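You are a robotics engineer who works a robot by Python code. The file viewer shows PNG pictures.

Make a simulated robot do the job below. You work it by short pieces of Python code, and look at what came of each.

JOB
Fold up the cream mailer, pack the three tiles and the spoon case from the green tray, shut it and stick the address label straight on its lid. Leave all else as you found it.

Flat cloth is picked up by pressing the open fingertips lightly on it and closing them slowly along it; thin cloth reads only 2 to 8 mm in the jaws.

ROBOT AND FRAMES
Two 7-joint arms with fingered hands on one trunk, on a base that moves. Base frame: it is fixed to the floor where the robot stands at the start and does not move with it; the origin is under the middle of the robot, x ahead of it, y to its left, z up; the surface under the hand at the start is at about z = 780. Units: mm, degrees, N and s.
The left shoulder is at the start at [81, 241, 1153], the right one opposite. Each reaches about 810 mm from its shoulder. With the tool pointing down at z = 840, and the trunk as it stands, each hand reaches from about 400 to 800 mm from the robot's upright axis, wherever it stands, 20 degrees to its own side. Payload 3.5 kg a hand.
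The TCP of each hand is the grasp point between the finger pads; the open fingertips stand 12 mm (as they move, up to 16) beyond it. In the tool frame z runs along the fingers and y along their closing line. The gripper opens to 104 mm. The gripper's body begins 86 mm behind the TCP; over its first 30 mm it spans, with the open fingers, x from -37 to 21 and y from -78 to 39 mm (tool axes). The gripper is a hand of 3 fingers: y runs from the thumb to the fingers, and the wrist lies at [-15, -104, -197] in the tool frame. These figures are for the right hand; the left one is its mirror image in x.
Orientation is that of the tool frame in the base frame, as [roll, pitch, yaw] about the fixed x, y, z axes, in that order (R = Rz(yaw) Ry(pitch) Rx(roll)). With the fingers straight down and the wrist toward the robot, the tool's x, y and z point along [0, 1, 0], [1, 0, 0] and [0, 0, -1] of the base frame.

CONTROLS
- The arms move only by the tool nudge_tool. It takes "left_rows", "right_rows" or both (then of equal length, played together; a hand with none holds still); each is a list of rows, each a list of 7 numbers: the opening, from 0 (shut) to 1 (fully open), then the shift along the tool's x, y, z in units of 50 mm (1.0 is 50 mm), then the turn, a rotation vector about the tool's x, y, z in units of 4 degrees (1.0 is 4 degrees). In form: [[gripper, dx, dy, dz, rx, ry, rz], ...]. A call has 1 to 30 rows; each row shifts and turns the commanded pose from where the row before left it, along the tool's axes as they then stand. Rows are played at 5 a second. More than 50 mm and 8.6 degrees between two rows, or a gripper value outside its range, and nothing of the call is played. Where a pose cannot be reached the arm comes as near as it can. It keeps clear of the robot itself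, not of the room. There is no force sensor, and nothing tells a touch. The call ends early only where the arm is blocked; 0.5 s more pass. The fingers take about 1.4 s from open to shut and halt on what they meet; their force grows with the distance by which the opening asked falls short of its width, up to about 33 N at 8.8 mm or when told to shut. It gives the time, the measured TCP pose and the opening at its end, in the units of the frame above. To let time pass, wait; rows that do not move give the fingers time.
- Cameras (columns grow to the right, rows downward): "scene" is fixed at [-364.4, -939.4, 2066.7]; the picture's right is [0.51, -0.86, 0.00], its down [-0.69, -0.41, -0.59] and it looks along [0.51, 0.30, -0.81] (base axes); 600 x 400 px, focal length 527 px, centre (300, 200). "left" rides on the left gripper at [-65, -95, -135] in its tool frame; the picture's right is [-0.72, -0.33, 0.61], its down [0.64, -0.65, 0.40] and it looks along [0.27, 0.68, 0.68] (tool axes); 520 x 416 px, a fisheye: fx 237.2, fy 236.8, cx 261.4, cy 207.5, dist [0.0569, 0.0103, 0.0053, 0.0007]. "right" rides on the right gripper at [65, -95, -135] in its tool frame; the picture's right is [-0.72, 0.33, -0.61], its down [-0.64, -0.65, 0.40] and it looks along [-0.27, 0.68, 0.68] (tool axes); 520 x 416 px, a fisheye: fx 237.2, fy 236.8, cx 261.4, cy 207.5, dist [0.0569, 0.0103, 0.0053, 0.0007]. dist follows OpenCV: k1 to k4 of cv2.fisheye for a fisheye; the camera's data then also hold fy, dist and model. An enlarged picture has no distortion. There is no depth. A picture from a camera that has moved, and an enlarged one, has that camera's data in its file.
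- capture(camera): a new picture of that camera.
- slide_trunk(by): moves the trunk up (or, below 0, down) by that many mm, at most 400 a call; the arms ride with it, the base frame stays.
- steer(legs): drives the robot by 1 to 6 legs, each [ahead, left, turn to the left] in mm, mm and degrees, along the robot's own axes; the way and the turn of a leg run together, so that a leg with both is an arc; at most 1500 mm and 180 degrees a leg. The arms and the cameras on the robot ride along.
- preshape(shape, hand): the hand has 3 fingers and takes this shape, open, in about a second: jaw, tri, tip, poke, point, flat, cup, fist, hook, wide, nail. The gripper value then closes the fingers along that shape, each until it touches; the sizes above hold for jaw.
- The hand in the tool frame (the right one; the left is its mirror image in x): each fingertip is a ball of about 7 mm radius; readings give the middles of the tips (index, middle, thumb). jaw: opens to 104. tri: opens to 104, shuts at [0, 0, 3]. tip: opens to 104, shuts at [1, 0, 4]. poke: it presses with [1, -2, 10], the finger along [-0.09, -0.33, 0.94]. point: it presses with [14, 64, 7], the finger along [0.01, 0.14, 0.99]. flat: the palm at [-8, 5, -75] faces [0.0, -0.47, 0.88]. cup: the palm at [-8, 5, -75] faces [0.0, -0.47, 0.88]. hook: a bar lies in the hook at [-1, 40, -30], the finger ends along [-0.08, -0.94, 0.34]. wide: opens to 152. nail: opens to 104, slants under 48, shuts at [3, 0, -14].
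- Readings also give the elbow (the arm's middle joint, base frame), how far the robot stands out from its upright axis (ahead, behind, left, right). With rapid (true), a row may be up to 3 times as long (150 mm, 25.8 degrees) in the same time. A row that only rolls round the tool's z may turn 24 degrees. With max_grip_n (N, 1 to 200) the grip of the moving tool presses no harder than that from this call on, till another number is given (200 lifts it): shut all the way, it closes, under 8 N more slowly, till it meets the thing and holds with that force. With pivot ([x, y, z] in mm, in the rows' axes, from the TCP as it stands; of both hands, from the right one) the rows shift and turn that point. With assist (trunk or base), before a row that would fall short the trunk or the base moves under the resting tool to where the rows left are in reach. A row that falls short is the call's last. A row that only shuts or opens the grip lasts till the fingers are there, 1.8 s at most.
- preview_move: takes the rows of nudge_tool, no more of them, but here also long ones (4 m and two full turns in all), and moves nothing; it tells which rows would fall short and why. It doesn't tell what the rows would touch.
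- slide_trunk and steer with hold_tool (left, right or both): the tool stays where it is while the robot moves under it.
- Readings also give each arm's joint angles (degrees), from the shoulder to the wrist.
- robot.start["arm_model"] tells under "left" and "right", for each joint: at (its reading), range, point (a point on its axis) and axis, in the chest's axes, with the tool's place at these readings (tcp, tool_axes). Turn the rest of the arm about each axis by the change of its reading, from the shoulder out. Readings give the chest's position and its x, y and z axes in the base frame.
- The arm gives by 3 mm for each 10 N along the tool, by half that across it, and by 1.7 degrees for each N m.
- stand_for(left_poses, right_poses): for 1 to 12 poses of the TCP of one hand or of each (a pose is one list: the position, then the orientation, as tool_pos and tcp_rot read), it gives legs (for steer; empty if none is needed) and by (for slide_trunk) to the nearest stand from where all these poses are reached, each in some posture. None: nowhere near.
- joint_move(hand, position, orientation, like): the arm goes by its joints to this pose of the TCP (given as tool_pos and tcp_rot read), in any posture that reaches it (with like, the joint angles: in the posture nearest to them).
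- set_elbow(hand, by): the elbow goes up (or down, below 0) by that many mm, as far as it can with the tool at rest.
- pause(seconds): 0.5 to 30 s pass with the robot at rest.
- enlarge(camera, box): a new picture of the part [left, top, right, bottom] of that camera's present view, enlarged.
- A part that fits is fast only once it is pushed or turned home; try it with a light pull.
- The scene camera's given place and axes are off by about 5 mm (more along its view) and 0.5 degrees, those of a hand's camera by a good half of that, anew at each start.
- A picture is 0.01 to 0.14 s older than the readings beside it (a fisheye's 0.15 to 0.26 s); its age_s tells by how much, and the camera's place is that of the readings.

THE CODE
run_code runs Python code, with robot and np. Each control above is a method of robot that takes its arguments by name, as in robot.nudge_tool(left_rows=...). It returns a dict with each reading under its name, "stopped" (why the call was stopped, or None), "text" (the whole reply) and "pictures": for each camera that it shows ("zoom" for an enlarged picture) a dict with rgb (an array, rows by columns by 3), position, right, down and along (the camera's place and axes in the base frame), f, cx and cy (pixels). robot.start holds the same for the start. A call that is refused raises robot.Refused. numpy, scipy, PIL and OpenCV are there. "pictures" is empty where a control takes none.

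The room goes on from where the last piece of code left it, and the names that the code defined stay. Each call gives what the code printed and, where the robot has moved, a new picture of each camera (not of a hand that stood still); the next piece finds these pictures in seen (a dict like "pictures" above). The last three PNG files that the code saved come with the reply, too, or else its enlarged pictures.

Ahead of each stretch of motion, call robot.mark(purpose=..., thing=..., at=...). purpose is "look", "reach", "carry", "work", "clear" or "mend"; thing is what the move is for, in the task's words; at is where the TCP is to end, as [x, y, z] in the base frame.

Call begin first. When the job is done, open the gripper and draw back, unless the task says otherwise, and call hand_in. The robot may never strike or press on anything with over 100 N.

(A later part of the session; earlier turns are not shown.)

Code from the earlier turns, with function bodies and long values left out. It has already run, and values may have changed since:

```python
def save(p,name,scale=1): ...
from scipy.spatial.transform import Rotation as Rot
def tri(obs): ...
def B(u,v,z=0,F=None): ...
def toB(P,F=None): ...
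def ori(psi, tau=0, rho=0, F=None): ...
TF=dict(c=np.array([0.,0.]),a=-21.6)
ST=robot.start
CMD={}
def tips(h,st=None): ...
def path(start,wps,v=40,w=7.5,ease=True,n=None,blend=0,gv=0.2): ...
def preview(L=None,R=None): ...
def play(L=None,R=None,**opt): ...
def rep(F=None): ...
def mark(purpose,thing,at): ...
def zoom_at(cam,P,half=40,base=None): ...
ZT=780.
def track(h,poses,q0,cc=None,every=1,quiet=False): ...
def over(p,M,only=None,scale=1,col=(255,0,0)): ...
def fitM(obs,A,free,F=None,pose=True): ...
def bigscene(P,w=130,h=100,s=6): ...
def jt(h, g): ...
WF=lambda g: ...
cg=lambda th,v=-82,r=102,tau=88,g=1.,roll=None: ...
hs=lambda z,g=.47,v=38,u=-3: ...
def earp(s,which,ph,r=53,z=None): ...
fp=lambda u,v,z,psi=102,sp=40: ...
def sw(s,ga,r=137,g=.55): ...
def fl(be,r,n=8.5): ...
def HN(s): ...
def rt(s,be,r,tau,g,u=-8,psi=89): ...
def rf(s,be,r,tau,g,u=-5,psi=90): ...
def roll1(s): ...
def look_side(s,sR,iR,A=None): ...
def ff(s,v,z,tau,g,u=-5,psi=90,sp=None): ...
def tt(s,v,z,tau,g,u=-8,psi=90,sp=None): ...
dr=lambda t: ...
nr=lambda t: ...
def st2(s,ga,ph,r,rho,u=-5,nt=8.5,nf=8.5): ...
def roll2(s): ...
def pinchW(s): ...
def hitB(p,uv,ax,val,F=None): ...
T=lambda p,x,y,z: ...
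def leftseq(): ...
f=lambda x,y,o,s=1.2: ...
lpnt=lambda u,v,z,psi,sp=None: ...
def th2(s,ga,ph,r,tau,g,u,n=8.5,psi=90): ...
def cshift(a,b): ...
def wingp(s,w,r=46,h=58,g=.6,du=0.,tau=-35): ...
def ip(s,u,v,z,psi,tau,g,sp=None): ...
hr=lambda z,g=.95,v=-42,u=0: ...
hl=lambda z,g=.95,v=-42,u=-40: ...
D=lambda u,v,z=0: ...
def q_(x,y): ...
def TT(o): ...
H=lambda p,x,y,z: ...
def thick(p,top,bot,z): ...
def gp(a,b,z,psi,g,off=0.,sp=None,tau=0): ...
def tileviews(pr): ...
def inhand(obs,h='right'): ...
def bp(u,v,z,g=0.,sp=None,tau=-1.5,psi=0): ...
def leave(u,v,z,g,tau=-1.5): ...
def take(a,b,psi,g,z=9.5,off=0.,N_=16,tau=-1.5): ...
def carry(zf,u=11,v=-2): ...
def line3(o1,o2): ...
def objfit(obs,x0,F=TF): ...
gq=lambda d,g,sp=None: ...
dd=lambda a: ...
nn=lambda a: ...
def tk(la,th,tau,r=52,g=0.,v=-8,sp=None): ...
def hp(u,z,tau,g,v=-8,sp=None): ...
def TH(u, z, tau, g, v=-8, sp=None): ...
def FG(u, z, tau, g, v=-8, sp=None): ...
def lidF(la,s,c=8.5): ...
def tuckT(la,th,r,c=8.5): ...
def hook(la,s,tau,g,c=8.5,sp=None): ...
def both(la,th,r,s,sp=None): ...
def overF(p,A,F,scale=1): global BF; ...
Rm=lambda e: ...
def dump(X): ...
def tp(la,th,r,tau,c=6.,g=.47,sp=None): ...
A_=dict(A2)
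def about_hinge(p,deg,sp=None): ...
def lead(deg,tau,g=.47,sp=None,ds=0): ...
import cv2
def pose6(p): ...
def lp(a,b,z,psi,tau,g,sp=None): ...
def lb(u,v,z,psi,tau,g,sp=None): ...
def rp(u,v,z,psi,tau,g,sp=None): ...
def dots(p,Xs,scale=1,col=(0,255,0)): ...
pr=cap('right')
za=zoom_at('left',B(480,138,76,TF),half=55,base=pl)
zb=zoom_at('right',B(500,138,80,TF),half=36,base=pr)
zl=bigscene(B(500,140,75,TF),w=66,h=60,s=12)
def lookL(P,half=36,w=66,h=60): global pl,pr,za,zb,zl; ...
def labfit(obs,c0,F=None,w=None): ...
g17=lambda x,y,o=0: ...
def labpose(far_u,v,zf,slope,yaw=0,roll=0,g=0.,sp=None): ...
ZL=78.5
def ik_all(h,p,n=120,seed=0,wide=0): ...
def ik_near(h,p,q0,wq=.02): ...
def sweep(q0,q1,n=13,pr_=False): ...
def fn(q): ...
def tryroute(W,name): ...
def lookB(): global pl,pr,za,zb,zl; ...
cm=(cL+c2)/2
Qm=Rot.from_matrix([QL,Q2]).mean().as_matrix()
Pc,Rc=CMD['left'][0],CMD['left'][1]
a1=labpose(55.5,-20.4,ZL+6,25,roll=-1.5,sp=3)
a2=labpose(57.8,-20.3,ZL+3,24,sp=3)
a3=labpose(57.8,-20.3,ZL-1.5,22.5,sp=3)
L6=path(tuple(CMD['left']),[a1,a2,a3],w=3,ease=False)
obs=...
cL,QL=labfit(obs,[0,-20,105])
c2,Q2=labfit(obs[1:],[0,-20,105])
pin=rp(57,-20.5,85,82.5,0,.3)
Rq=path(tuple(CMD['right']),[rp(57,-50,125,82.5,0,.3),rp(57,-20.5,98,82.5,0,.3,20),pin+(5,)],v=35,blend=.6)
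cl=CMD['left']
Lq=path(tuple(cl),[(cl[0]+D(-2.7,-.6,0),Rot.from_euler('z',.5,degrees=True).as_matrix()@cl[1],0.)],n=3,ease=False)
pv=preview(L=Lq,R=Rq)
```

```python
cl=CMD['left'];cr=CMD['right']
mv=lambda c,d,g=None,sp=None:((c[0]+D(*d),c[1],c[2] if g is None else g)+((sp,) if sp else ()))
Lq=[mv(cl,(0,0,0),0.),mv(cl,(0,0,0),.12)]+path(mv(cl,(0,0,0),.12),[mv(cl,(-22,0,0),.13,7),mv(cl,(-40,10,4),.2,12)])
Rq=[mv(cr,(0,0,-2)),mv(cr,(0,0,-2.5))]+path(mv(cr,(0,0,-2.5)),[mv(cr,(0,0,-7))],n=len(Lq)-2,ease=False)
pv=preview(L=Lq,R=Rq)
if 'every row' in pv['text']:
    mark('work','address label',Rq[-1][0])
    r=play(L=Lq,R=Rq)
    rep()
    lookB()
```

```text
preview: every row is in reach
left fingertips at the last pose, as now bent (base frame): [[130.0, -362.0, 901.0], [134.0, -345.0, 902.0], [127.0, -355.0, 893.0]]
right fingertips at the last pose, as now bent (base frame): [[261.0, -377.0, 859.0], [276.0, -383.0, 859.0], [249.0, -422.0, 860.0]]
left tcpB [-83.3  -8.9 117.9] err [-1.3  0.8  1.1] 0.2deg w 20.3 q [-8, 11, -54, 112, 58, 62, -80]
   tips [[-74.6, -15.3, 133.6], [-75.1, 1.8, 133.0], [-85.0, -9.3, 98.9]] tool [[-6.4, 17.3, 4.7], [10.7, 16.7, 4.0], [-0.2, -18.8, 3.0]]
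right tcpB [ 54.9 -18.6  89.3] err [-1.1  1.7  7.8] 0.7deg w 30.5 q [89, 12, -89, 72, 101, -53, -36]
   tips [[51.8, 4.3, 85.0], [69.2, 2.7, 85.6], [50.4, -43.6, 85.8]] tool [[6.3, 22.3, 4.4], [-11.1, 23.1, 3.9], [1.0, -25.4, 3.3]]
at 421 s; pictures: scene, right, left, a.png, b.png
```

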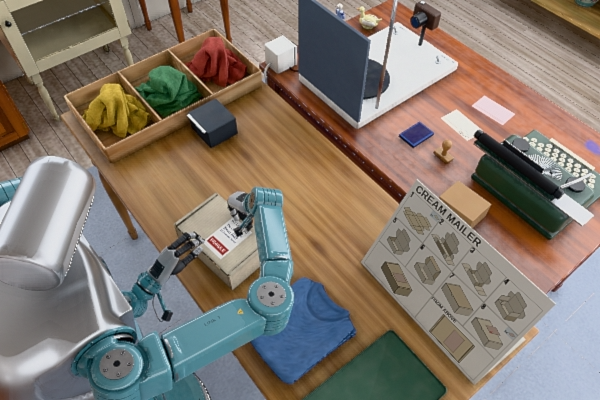

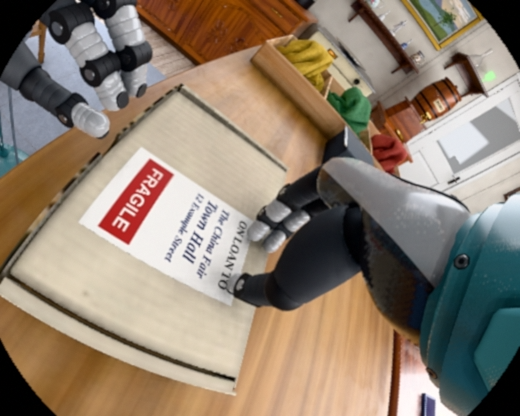

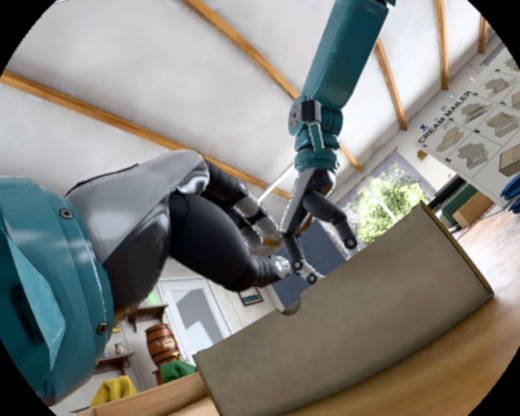

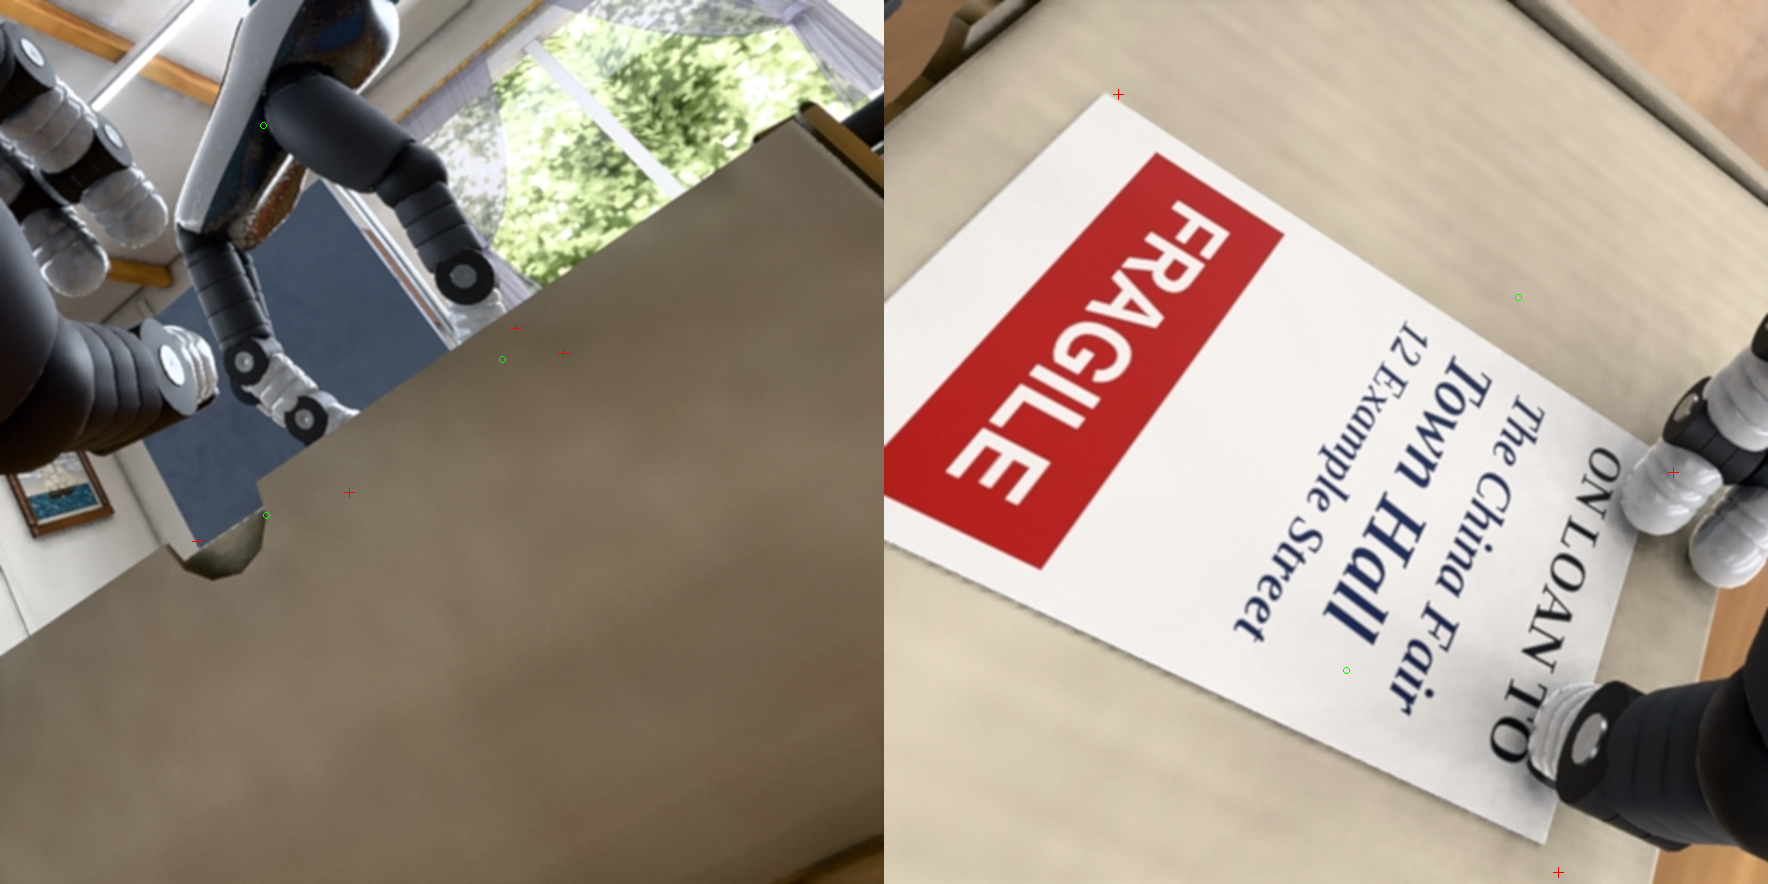

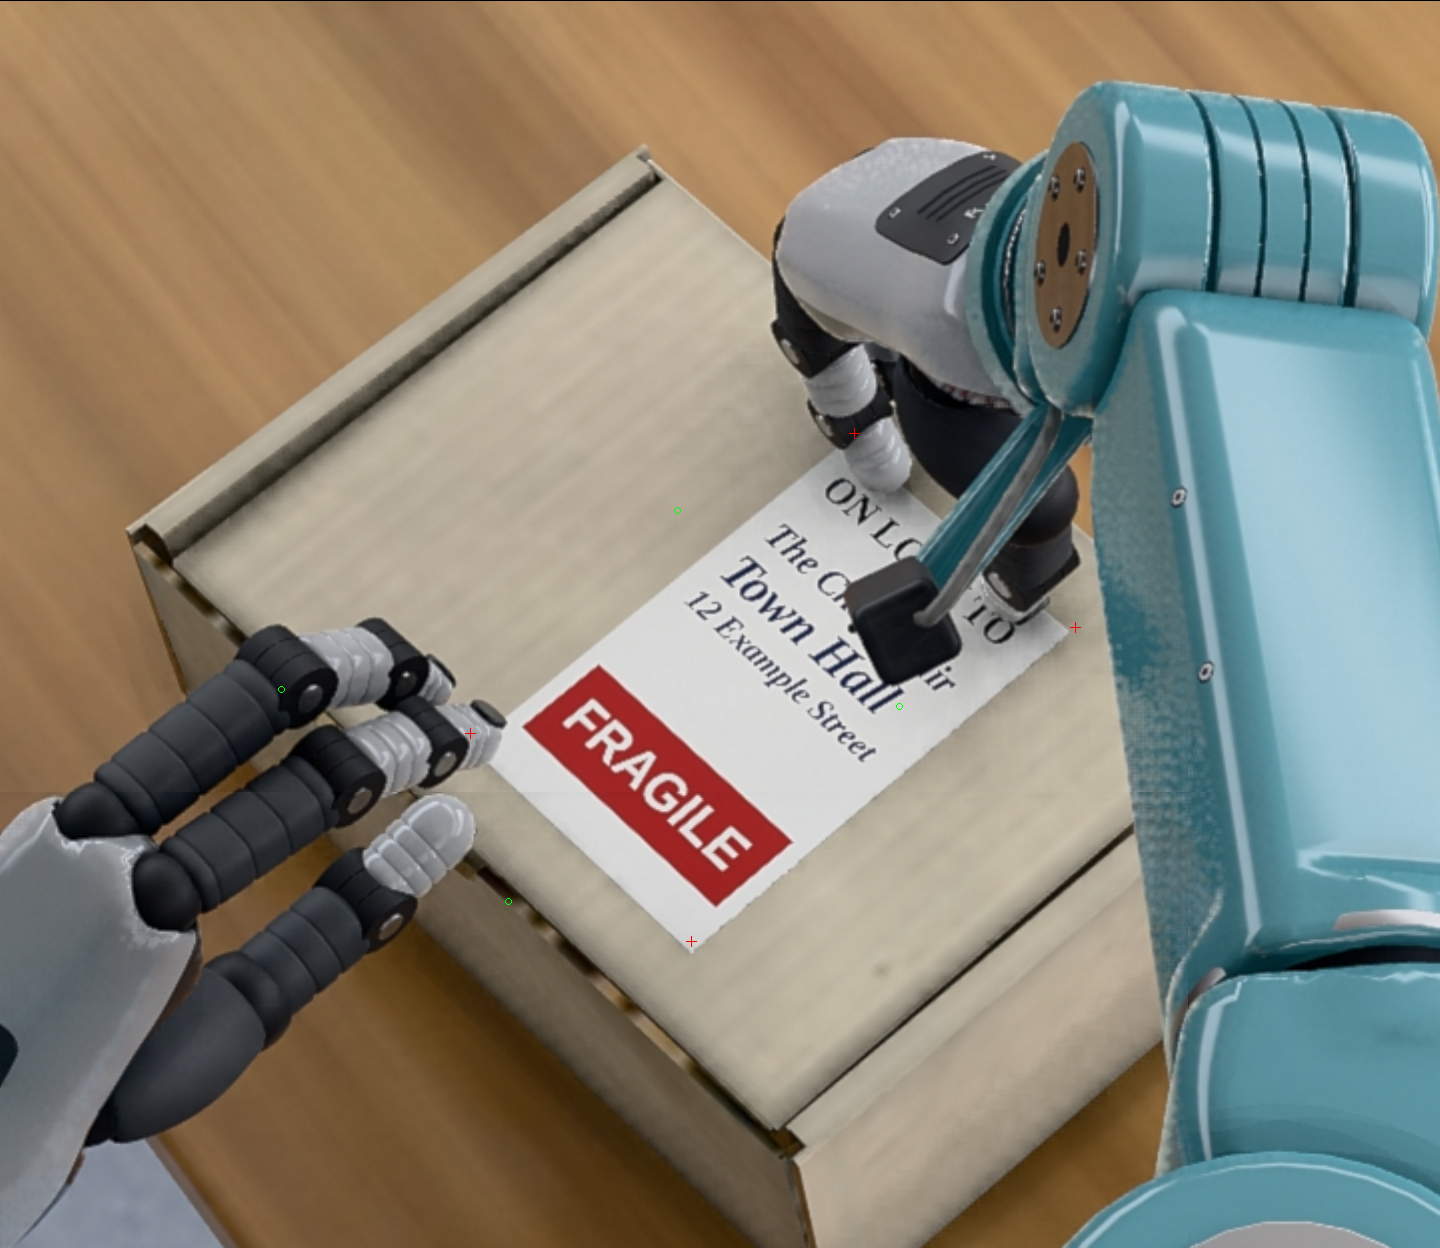

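```python
cl=CMD['left'];cr=CMD['right']
Lq=path(tuple(cl),[lb(-80,60,128,-10,-70,.4),lb(-70,190,175,-45,-55,.8)],v=35,w=7,blend=1)
Rq=path(tuple(cr),[mv(cr,(-16,0,1))],n=4)
Rq=[tuple(cr)]*(len(Lq)-len(Rq))+Rq
for p in Lq: print(toB(p[0]).round(0),toB(p[0]+p[1]@np.array([15,-104,-197])).round(0),toB(p[0]+p[1]@np.array([-65,-95,-135])).round(0),toB(p[0]+p[1]@jt('left',p[2])).round(0))
pv=preview(L=Lq,R=Rq)
if 'every row' in pv['text']:
    mark('work','address label',Rq[-1][0])
    r=play(L=Lq,R=Rq)
    rep()
    lookB()
```

```text
[-82.   6. 120.] [-299.   31.   71.] [-241.  -52.   64.] [-85.   6.  99.]
[-83.  33. 125.] [-299.   73.   86.] [-247.  -13.   75.] [-87.  34. 100.]
[-82.  63. 132.] [-296.  122.  104.] [-252.   31.   90.] [-90.  65. 103.]
[-81.  89. 140.] [-288.  171.  123.] [-255.   77.  105.] [-91.  93. 108.]
[-79. 113. 149.] [-276.  218.  142.] [-254.  121.  121.] [-91. 119. 114.]
[-77. 137. 157.] [-261.  263.  161.] [-251.  165.  138.] [-92. 146. 120.]
[-75. 161. 166.] [-244.  306.  181.] [-246.  208.  155.] [-92. 174. 127.]
[-74. 181. 173.] [-228.  340.  196.] [-240.  243.  169.] [-92. 197. 132.]
[-73. 191. 177.] [-218.  358.  205.] [-235.  262.  177.] [-91. 210. 135.]
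preview: every row is in reach
left fingertips at the last pose, as now bent (base frame): [[187.0, -177.0, 970.0], [201.0, -168.0, 970.0], [181.0, -156.0, 942.0]]
right fingertips at the last pose, as now bent (base frame): [[245.0, -374.0, 860.0], [261.0, -379.0, 860.0], [232.0, -419.0, 861.0]]
left tcpB [-72.5 193.1 177.2] err [0.2 1.7 0.2] 0.2deg w 84.0 q [-26, 118, -34, 137, 82, 72, -21]
   tips [[-54.3, 166.1, 213.6], [-42.6, 178.7, 215.3], [-91.2, 211.4, 135.0]] tool [[-6.1, 48.1, 5.2], [11.1, 49.1, 3.7], [-0.4, -49.6, 2.9]]
right tcpB [ 41.7 -20.6  90.4] err [ 1.7 -0.2  7.9] 0.6deg w 30.7 q [90, 14, -92, 77, 100, -51, -32]
   tips [[38.1, 3.0, 86.7], [55.9, 0.8, 86.7], [40.2, -41.1, 86.5]] tool [[6.8, 22.8, 3.7], [-11.1, 23.1, 3.9], [-1.3, -20.6, 3.8]]
at 424 s; pictures: scene, right, left, a.png, b.png
```

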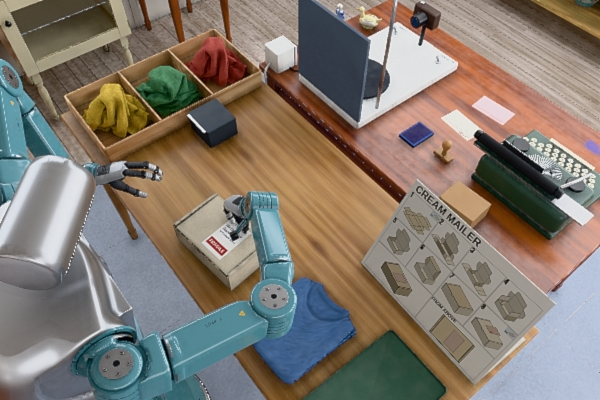

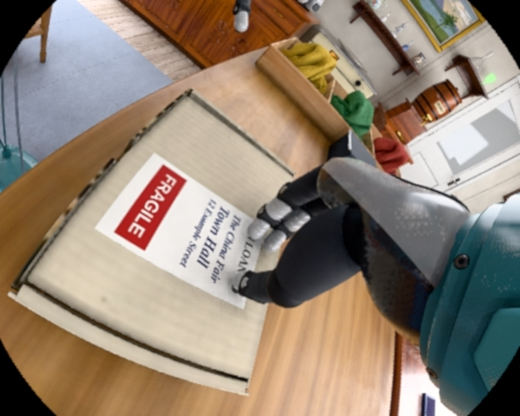

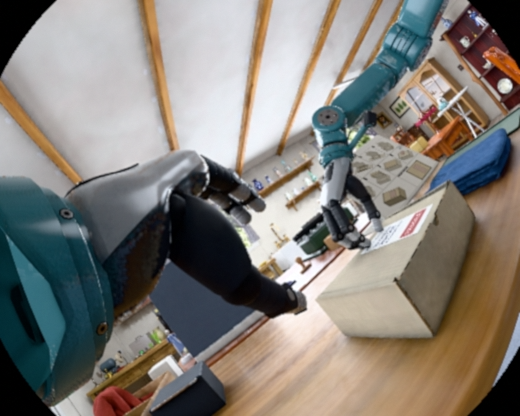

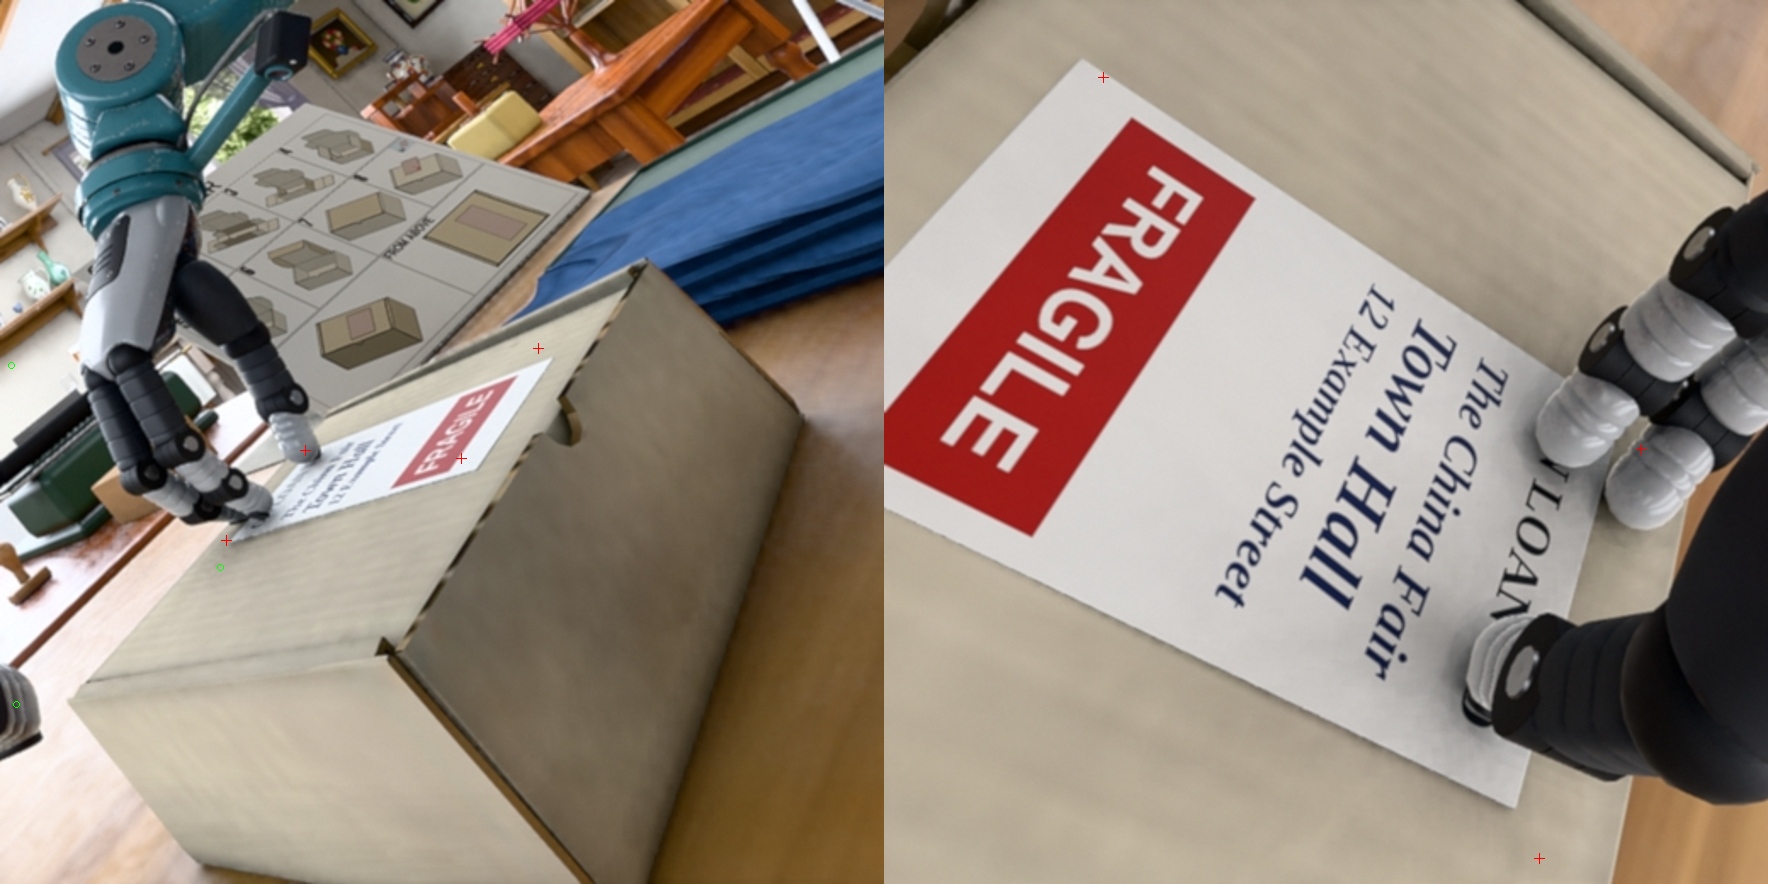

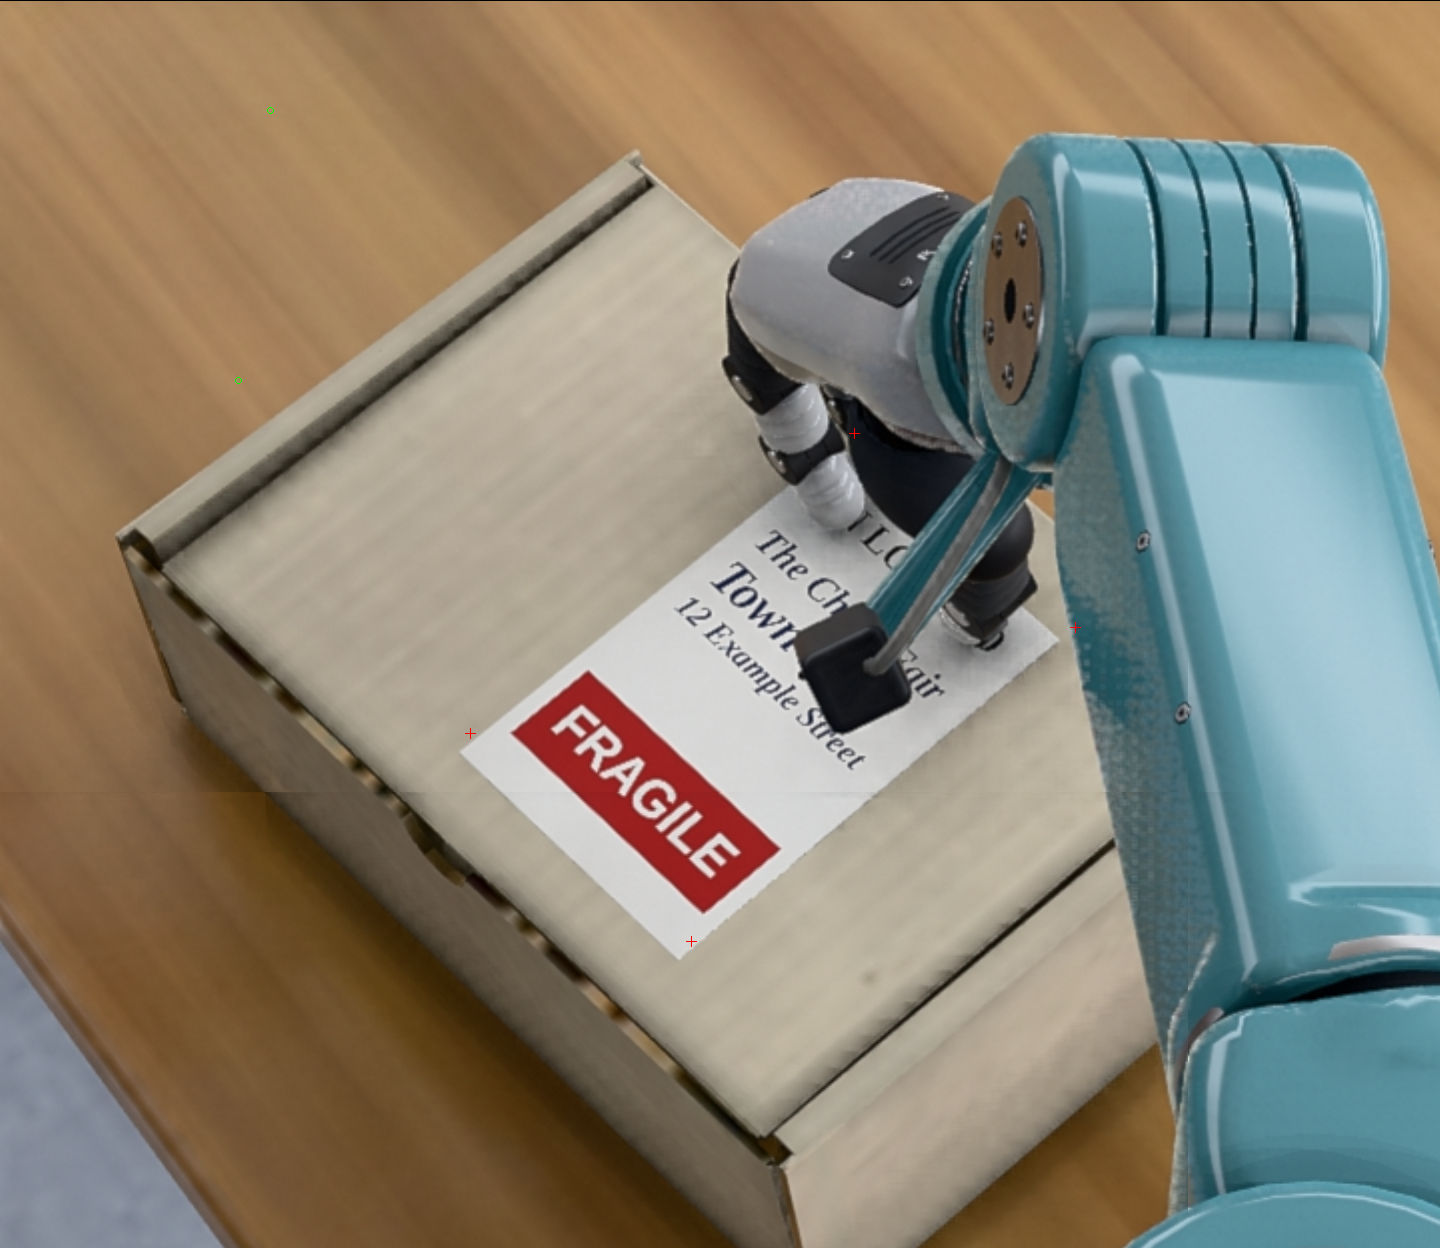

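```python
cr=CMD['right'];print(toB(cr[0]))
def rt(u,z,sp=None,v=-20.4,g=.3): return (B(u,v,z),cr[1],g)+((sp,) if sp else ())
Rq=[rt(39,84.6),rt(28,84.3),rt(14,83.9),rt(2,83.5),rt(-1,82),rt(-1,80.3),rt(-1,80.3),rt(-2,83.2),rt(-13,82.9),rt(-28,82.4),rt(-41,82),rt(-44,80.5),rt(-44,79),rt(-44,79)]
pv=preview(R=Rq)
if 'every row' in pv['text']:
    mark('work','address label',Rq[-1][0])
    r=play(R=Rq)
    rep()
    if not r['stopped']:
        Rz=path(tuple(CMD['right']),[rt(-44,100,12),rp(-25,-90,160,75,-4,.6),rp(0,-200,200,65,-8,.9)],v=38,blend=.7)
        pv=preview(R=Rz)
        if 'every row' in pv['text']:
            mark('clear','address label',Rz[-1][0])
            r=play(R=Rz); rep()
    lookB()
```

```text
[ 40.00855514 -20.36947381  82.5       ]
preview: every row is in reach
right fingertips at the last pose, as now bent (base frame): [[163.0, -352.0, 857.0], [179.0, -358.0, 857.0], [154.0, -395.0, 858.0]]
left tcpB [-72.5 193.2 177.2] err [0.2 1.8 0.2] 0.3deg w 84.0 q [-26, 118, -34, 137, 82, 72, -21]
   tips [[-54.4, 166.7, 214.8], [-42.8, 178.9, 215.4], [-91.0, 211.4, 134.9]] tool [[-5.7, 48.9, 4.4], [11.1, 49.1, 3.7], [-0.4, -49.6, 2.9]]
right tcpB [-41.4 -19.7  88.1] err [2.6 0.7 9.1] 1.1deg w 29.4 q [92, 22, -97, 102, 87, -44, -10]
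   tips [[-44.7, -1.4, 86.0], [-27.4, -0.2, 85.2], [-44.0, -36.2, 87.4]] tool [[5.9, 17.6, 2.3], [-11.1, 21.2, 3.3], [0.3, -16.7, 0.5]]
preview: every row is in reach
right fingertips at the last pose, as now bent (base frame): [[164.0, -542.0, 985.0], [180.0, -551.0, 985.0], [147.0, -573.0, 982.0]]
left tcpB [-72.4 193.4 177.5] err [0.4 2.1 0.5] 0.3deg w 84.0 q [-26, 118, -34, 137, 82, 72, -21]
   tips [[-54.2, 166.9, 215.1], [-42.7, 179.1, 215.7], [-90.9, 211.7, 135.2]] tool [[-5.7, 48.9, 4.4], [11.1, 49.1, 3.7], [-0.4, -49.6, 2.9]]
right tcpB [  -4.2 -198.2  204.6] err [-3.1  1.8  1.1] 0.2deg w 93.9 q [99, 54, -86, 110, 105, -50, -21]
   tips [[13.3, -147.8, 208.8], [28.0, -155.3, 208.2], [-26.6, -246.2, 193.3]] tool [[5.4, 53.2, 3.4], [-11.1, 52.5, 3.9], [0.0, -54.0, 3.6]]
at 429 s; pictures: scene, right, a.png, b.png
```

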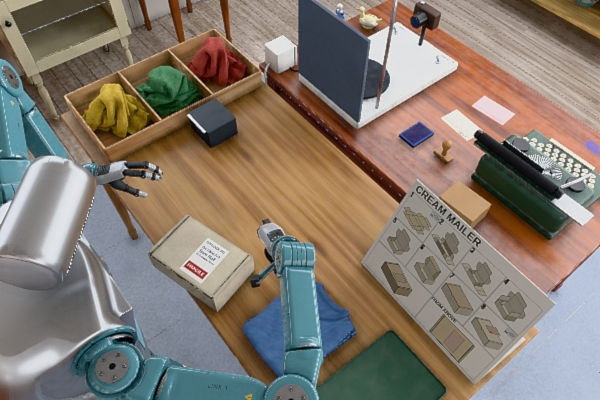

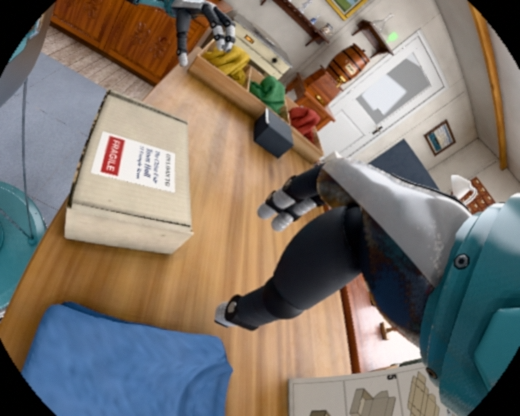

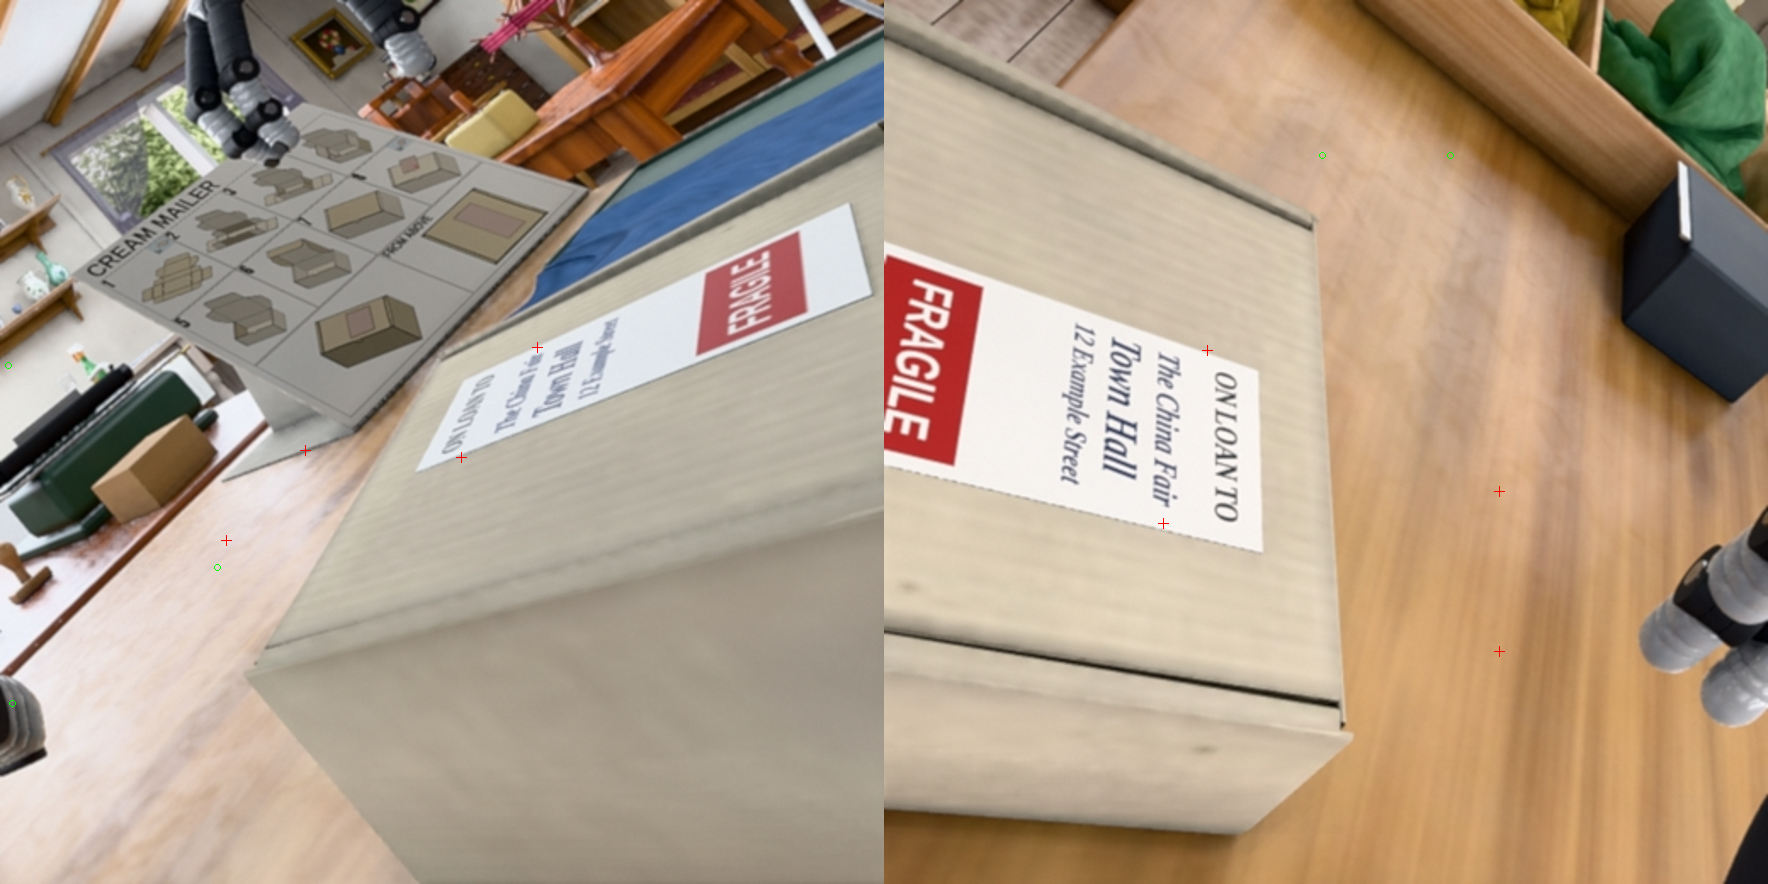

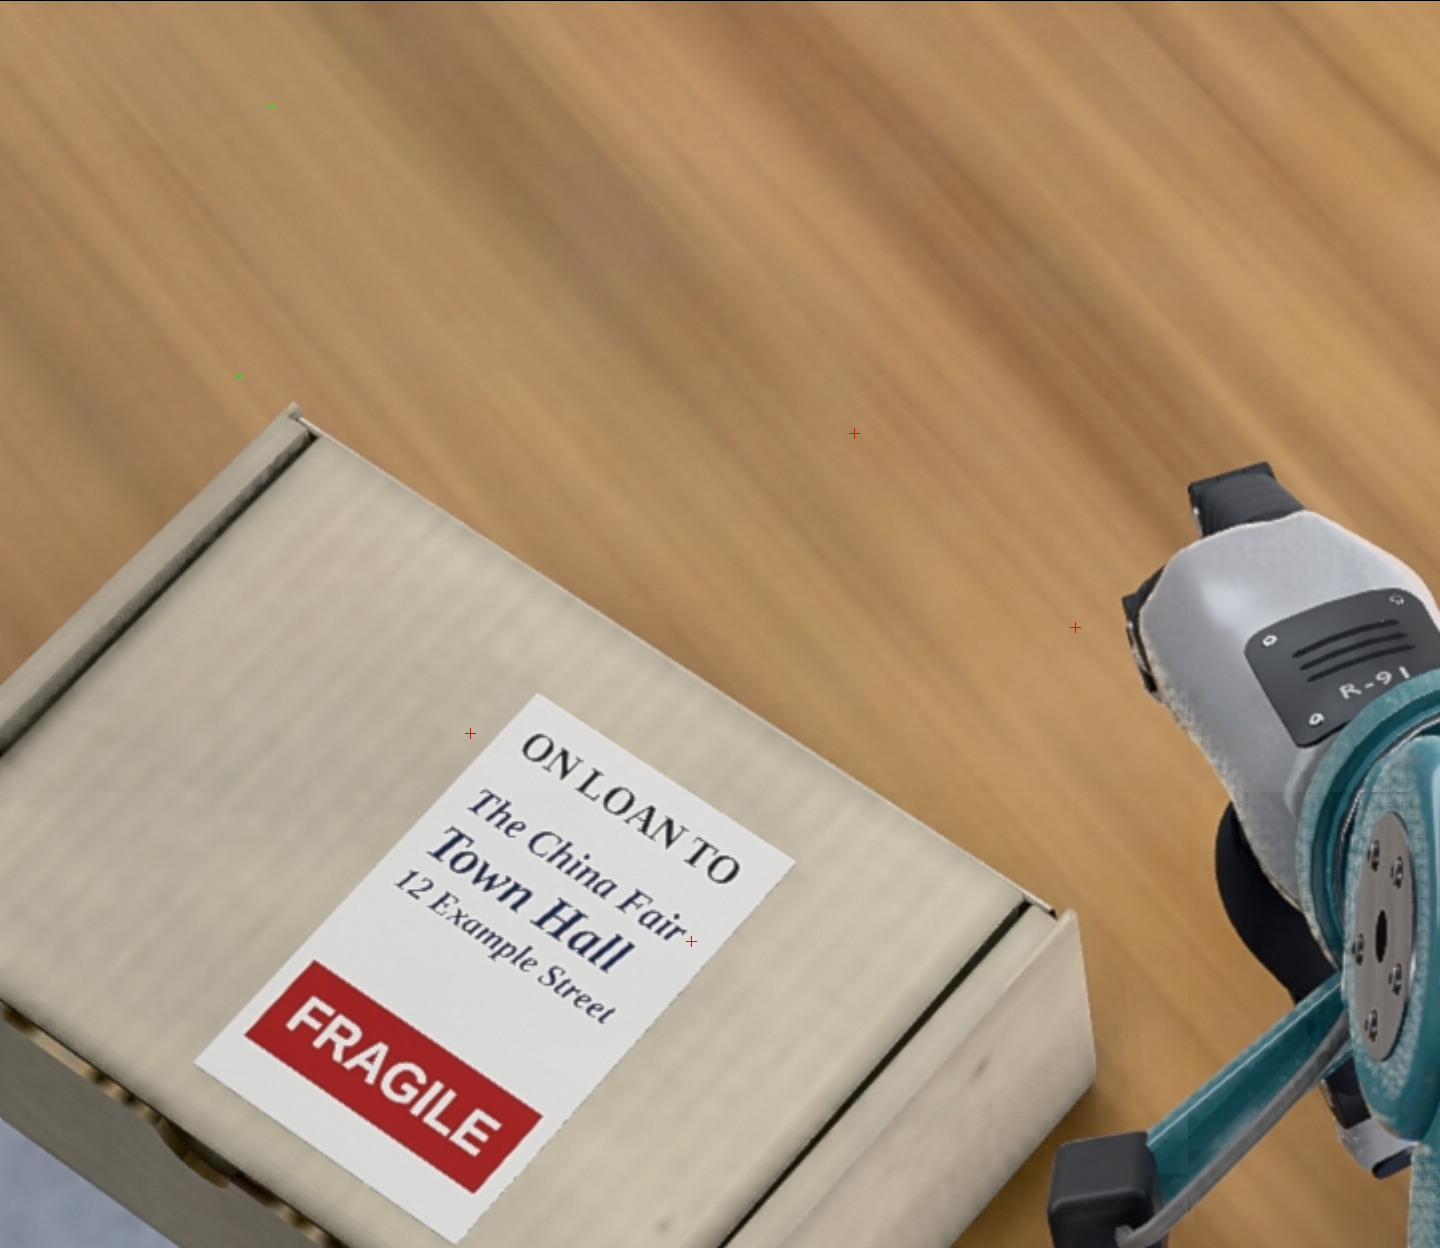

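```python
zs=bigscene(B(-92,0,60),w=124,h=116,s=12); save(np.asarray(zs['rgb']),'a.png'); print(zs['rgb'].shape)
zb2=zoom_at('right',B(-92,0,60),half=100,base=pr); save(over(zb2,{},scale=2),'b.png')
```

```text
(1392, 1488, 3)
at 429 s; pictures: a.png, b.png
```

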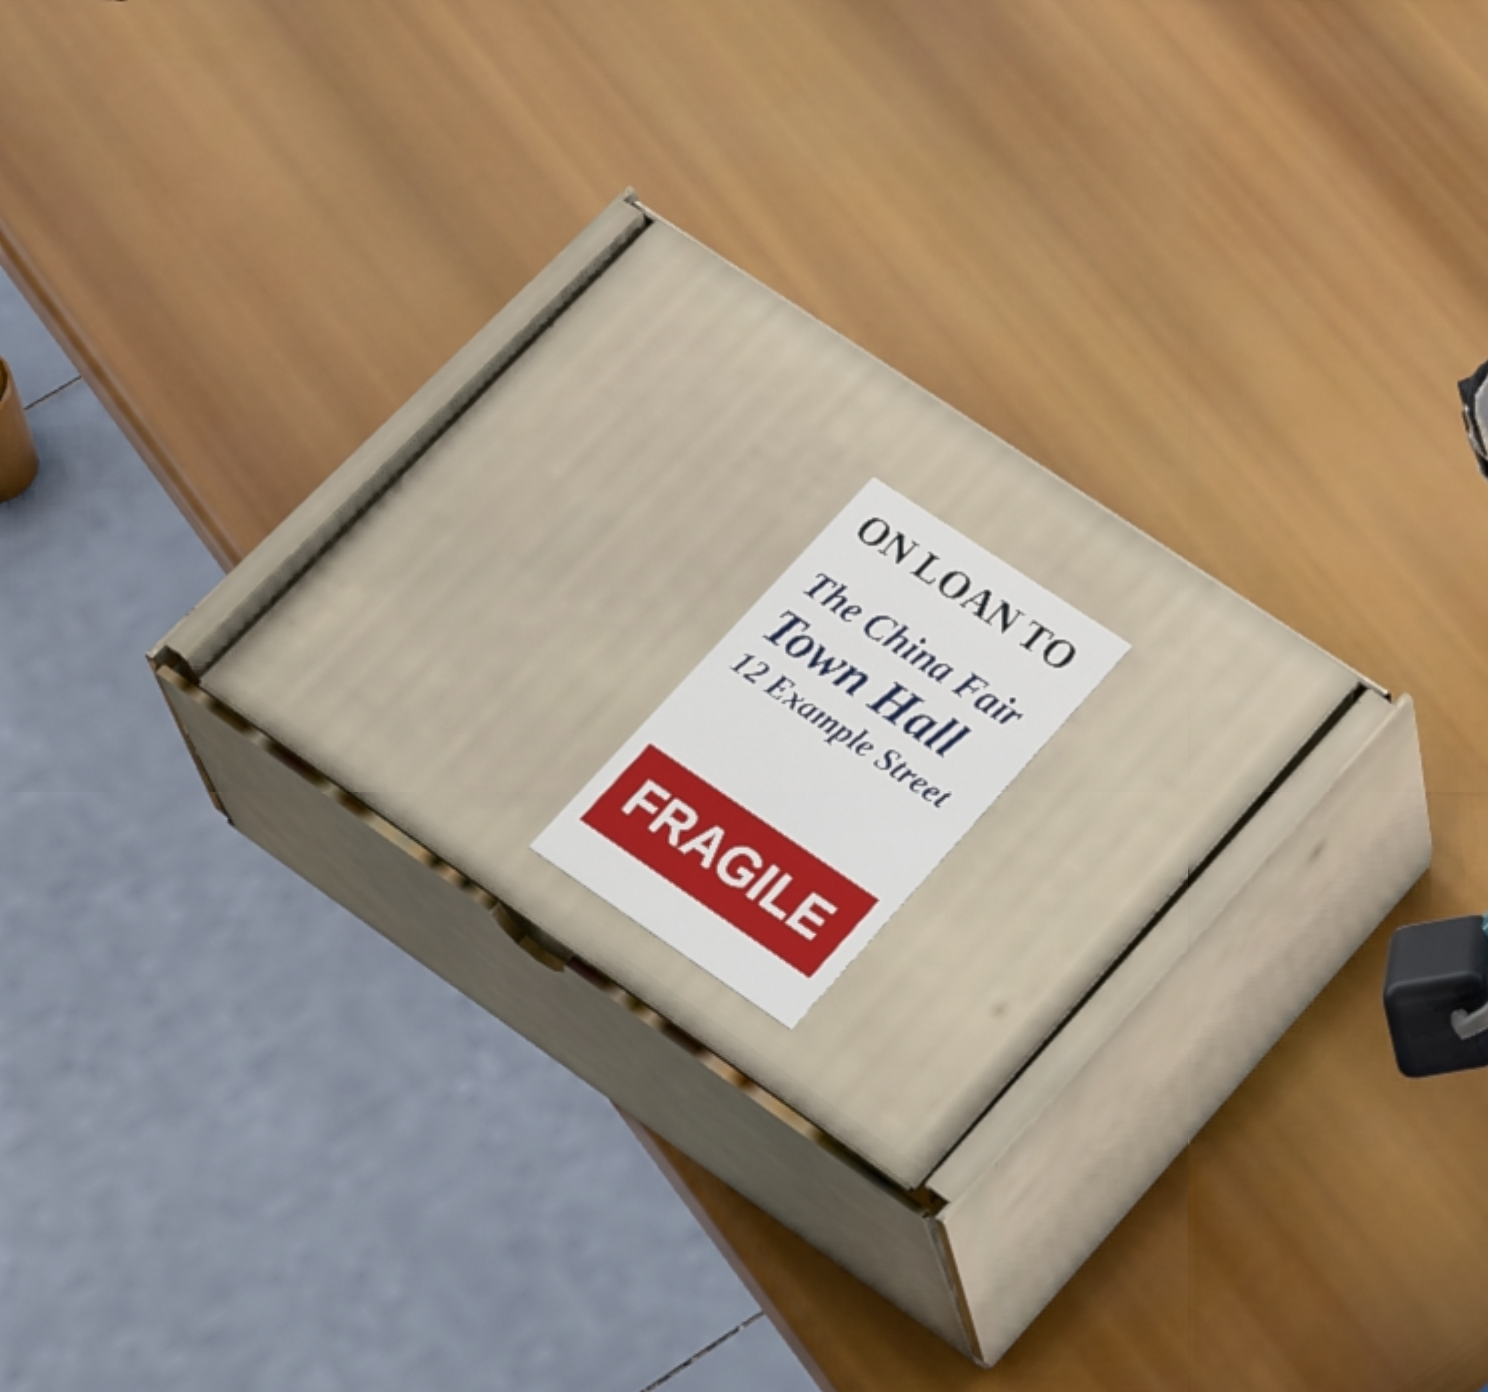

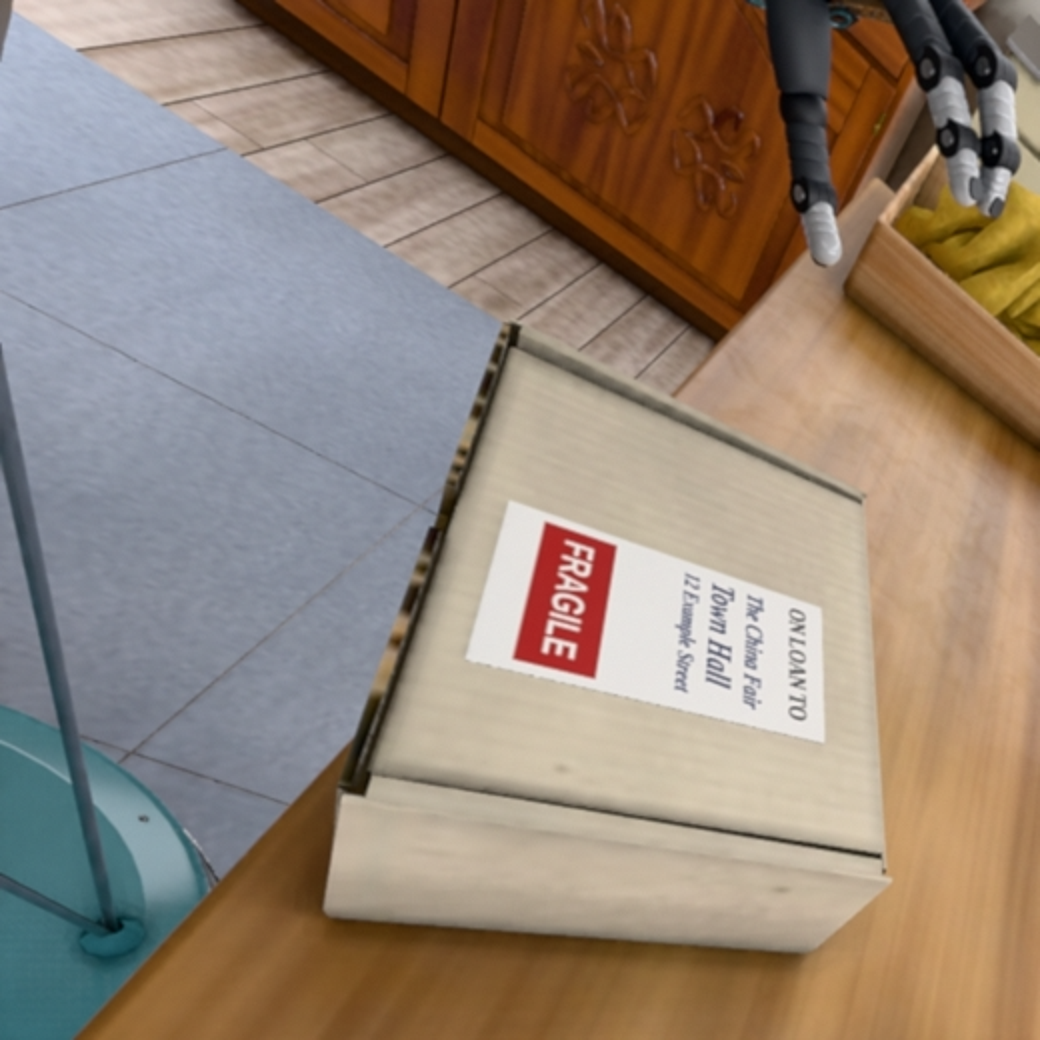

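```python
obs=[(zs,'sL',1,np.array([147,656.])),(zs,'sL',2,np.array([630,186.])),(zs,'sR',2,np.array([1410,697.])),(zs,'sR',1,np.array([945,1211.])),(zs,'sR',0,np.array([988,1367.])),(zs,'sR',3,np.array([1431,865.])),(zs,'sL',0,np.array([229,822.]))]
A2,F2=fitM(obs,dict(A_),[])
print('table pose',toB(np.r_[F2['c'],ZT],TF).round(1),F2['a']-TF['a'],[toB(B(a_*79,b_*117,0,F2),TF)[:2].round().tolist() for a_ in (-1,1) for b_ in (1,-1)])
Hl=cv2.getPerspectiveTransform(np.float32([(200,683),(652,222),(1358,684),(913,1189)]),np.float32([(-74.5,105.2),(74.5,105.2),(74.5,-105.2),(-74.5,-105.2)]))
lc=cv2.perspectiveTransform(np.float32([[(874,477),(1132,645),(793,1029),(530,847)]]),Hl)[0];print(lc.round(1),lc.mean(0))
print('label yaw',np.degrees(np.arctan2(*(lc[0]-lc[3])[::-1])),np.degrees(np.arctan2(*(lc[1]-lc[2])[::-1])),np.degrees(np.arctan2(*(lc[0]-lc[1])[::-1]))-90,np.degrees(np.arctan2(*(lc[3]-lc[2])[::-1]))-90)
for n,(a_,b_) in dict(NL=((530,847),(510,500)),NR=((793,1029),(466,659)),FL=((874,477),(820,606)),FR=((1132,645),(825,742)),wFL=((147,656),(514,323)),wFR=((945,1211),(340,793))).items():
    X,e=tri([(zs,*a_),(zb2,b_[0]/2,b_[1]/2)]);print(n,toB(X,F2).round(1),e)
X,e=tri([(zs,530,847),(za,872/1.7,296/1.7)]);print(toB(X,F2).round(1),e)
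X,e=tri([(zs,793,1029),(za,851/1.7,203/1.7)]);print(toB(X,F2).round(1),e)
X,e=tri([(zs,874,477),(za,417/1.7,471/1.7)]);print(toB(X,F2).round(1),e)
```

```text
pose [-87.5  -9.4] 8.8 {'front': 91, 'back': 92.2, 'lid': 88, 'efR': 89, 'ebR': 89, 'sR': 90, 'iR': 180, 'efL': 90, 'ebL': 90, 'wL': 91.6, 'wR': 94, 'sL': 90, 'iL': 180, 'tuck': 90} res [1.4 1.  1.4 1.6 0.5 2.  0.3]
table pose [ 243.7 -285.     0. ] 16.17483370277671 [[135.0, -195.0], [200.0, -419.0], [287.0, -151.0], [352.0, -375.0]]
[[ 52.6  17.5]
 [ 53.1 -58.1]
 [-61.3 -59.5]
 [-61.9  16.9]] [ -4.3597565 -20.780533 ]
label yaw 0.3181081 0.70050263 0.4126358 0.4438095
NL [-63.9  14.1  80.7] [1.1, 1.1]
NR [-63.7 -62.2  82.6] [1.4, 1.4]
FL [46.5 11.8 88.2] [0.4, 0.4]
FR [ 45.1 -65.8  93.3] [0.4, 0.4]
wFL [-77.9 117.1  79.1] [1.1, 1.1]
wFR [ -79.3 -119.3   90.2] [1.4, 1.4]
[-62.5  16.9  74.4] [0.5, 0.5]
[-62.3 -59.5  74.3] [0.1, 0.1]
[51.  17.2 78.2] [0.1, 0.1]
at 429 s; pictures: none, as the robot has not moved
```

```python
BF=F2
ps=75
Ra=path(tuple(CMD['right']),[rp(-8,-70,135,ps,-1,.4),rp(-18,-20.5,98,ps,0,.3,22),rp(-18,-20.5,77.2,ps,0,.3,7)],v=36,blend=.5)
Rb=[Ra[-1]]+path(Ra[-1],[rp(68,-20.5,77.0,ps,0,.3)],v=12)
Rc_=path(Rb[-1],[rp(68,-20.5,100,ps,0,.3,12),rp(60,-100,160,65,-4,.6),rp(30,-215,205,55,-8,1.)],v=38,blend=.7)
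pv=preview(R=Ra+Rb+Rc_)
if 'every row' in pv['text']:
    mark('mend','cream mailer',Rb[-1][0])
    r=play(R=Ra+Rb)
    rep()
    zs=bigscene(B(60,0,60),w=150,h=130,s=6); save(np.asarray(zs['rgb']),'a.png')
```

```text
preview: every row is in reach
right fingertips at the last pose, as now bent (base frame): [[159.0, -526.0, 994.0], [172.0, -537.0, 994.0], [94.0, -611.0, 980.0]]
left tcpB [ 45.5 199.6 178.7] err [0.2 3.5 1.7] 0.3deg w 84.0 q [-26, 118, -34, 137, 82, 72, -21]
   tips [[59.4, 170.6, 216.3], [72.7, 180.9, 216.9], [29.9, 220.4, 136.4]] tool [[-5.7, 48.9, 4.4], [11.1, 49.1, 3.7], [-0.4, -49.6, 2.9]]
right tcpB [ 63.1 -16.4  88.5] err [-4.   3.8  8. ] 0.3deg w 29.1 q [90, 19, -94, 95, 92, -48, -19]
   tips [[62.2, 4.5, 85.3], [78.6, 1.9, 84.9], [54.2, -34.7, 86.4]] tool [[6.3, 20.0, 3.3], [-10.2, 21.8, 3.7], [3.8, -20.0, 2.0]]
at 434 s; pictures: scene, right, a.png
```

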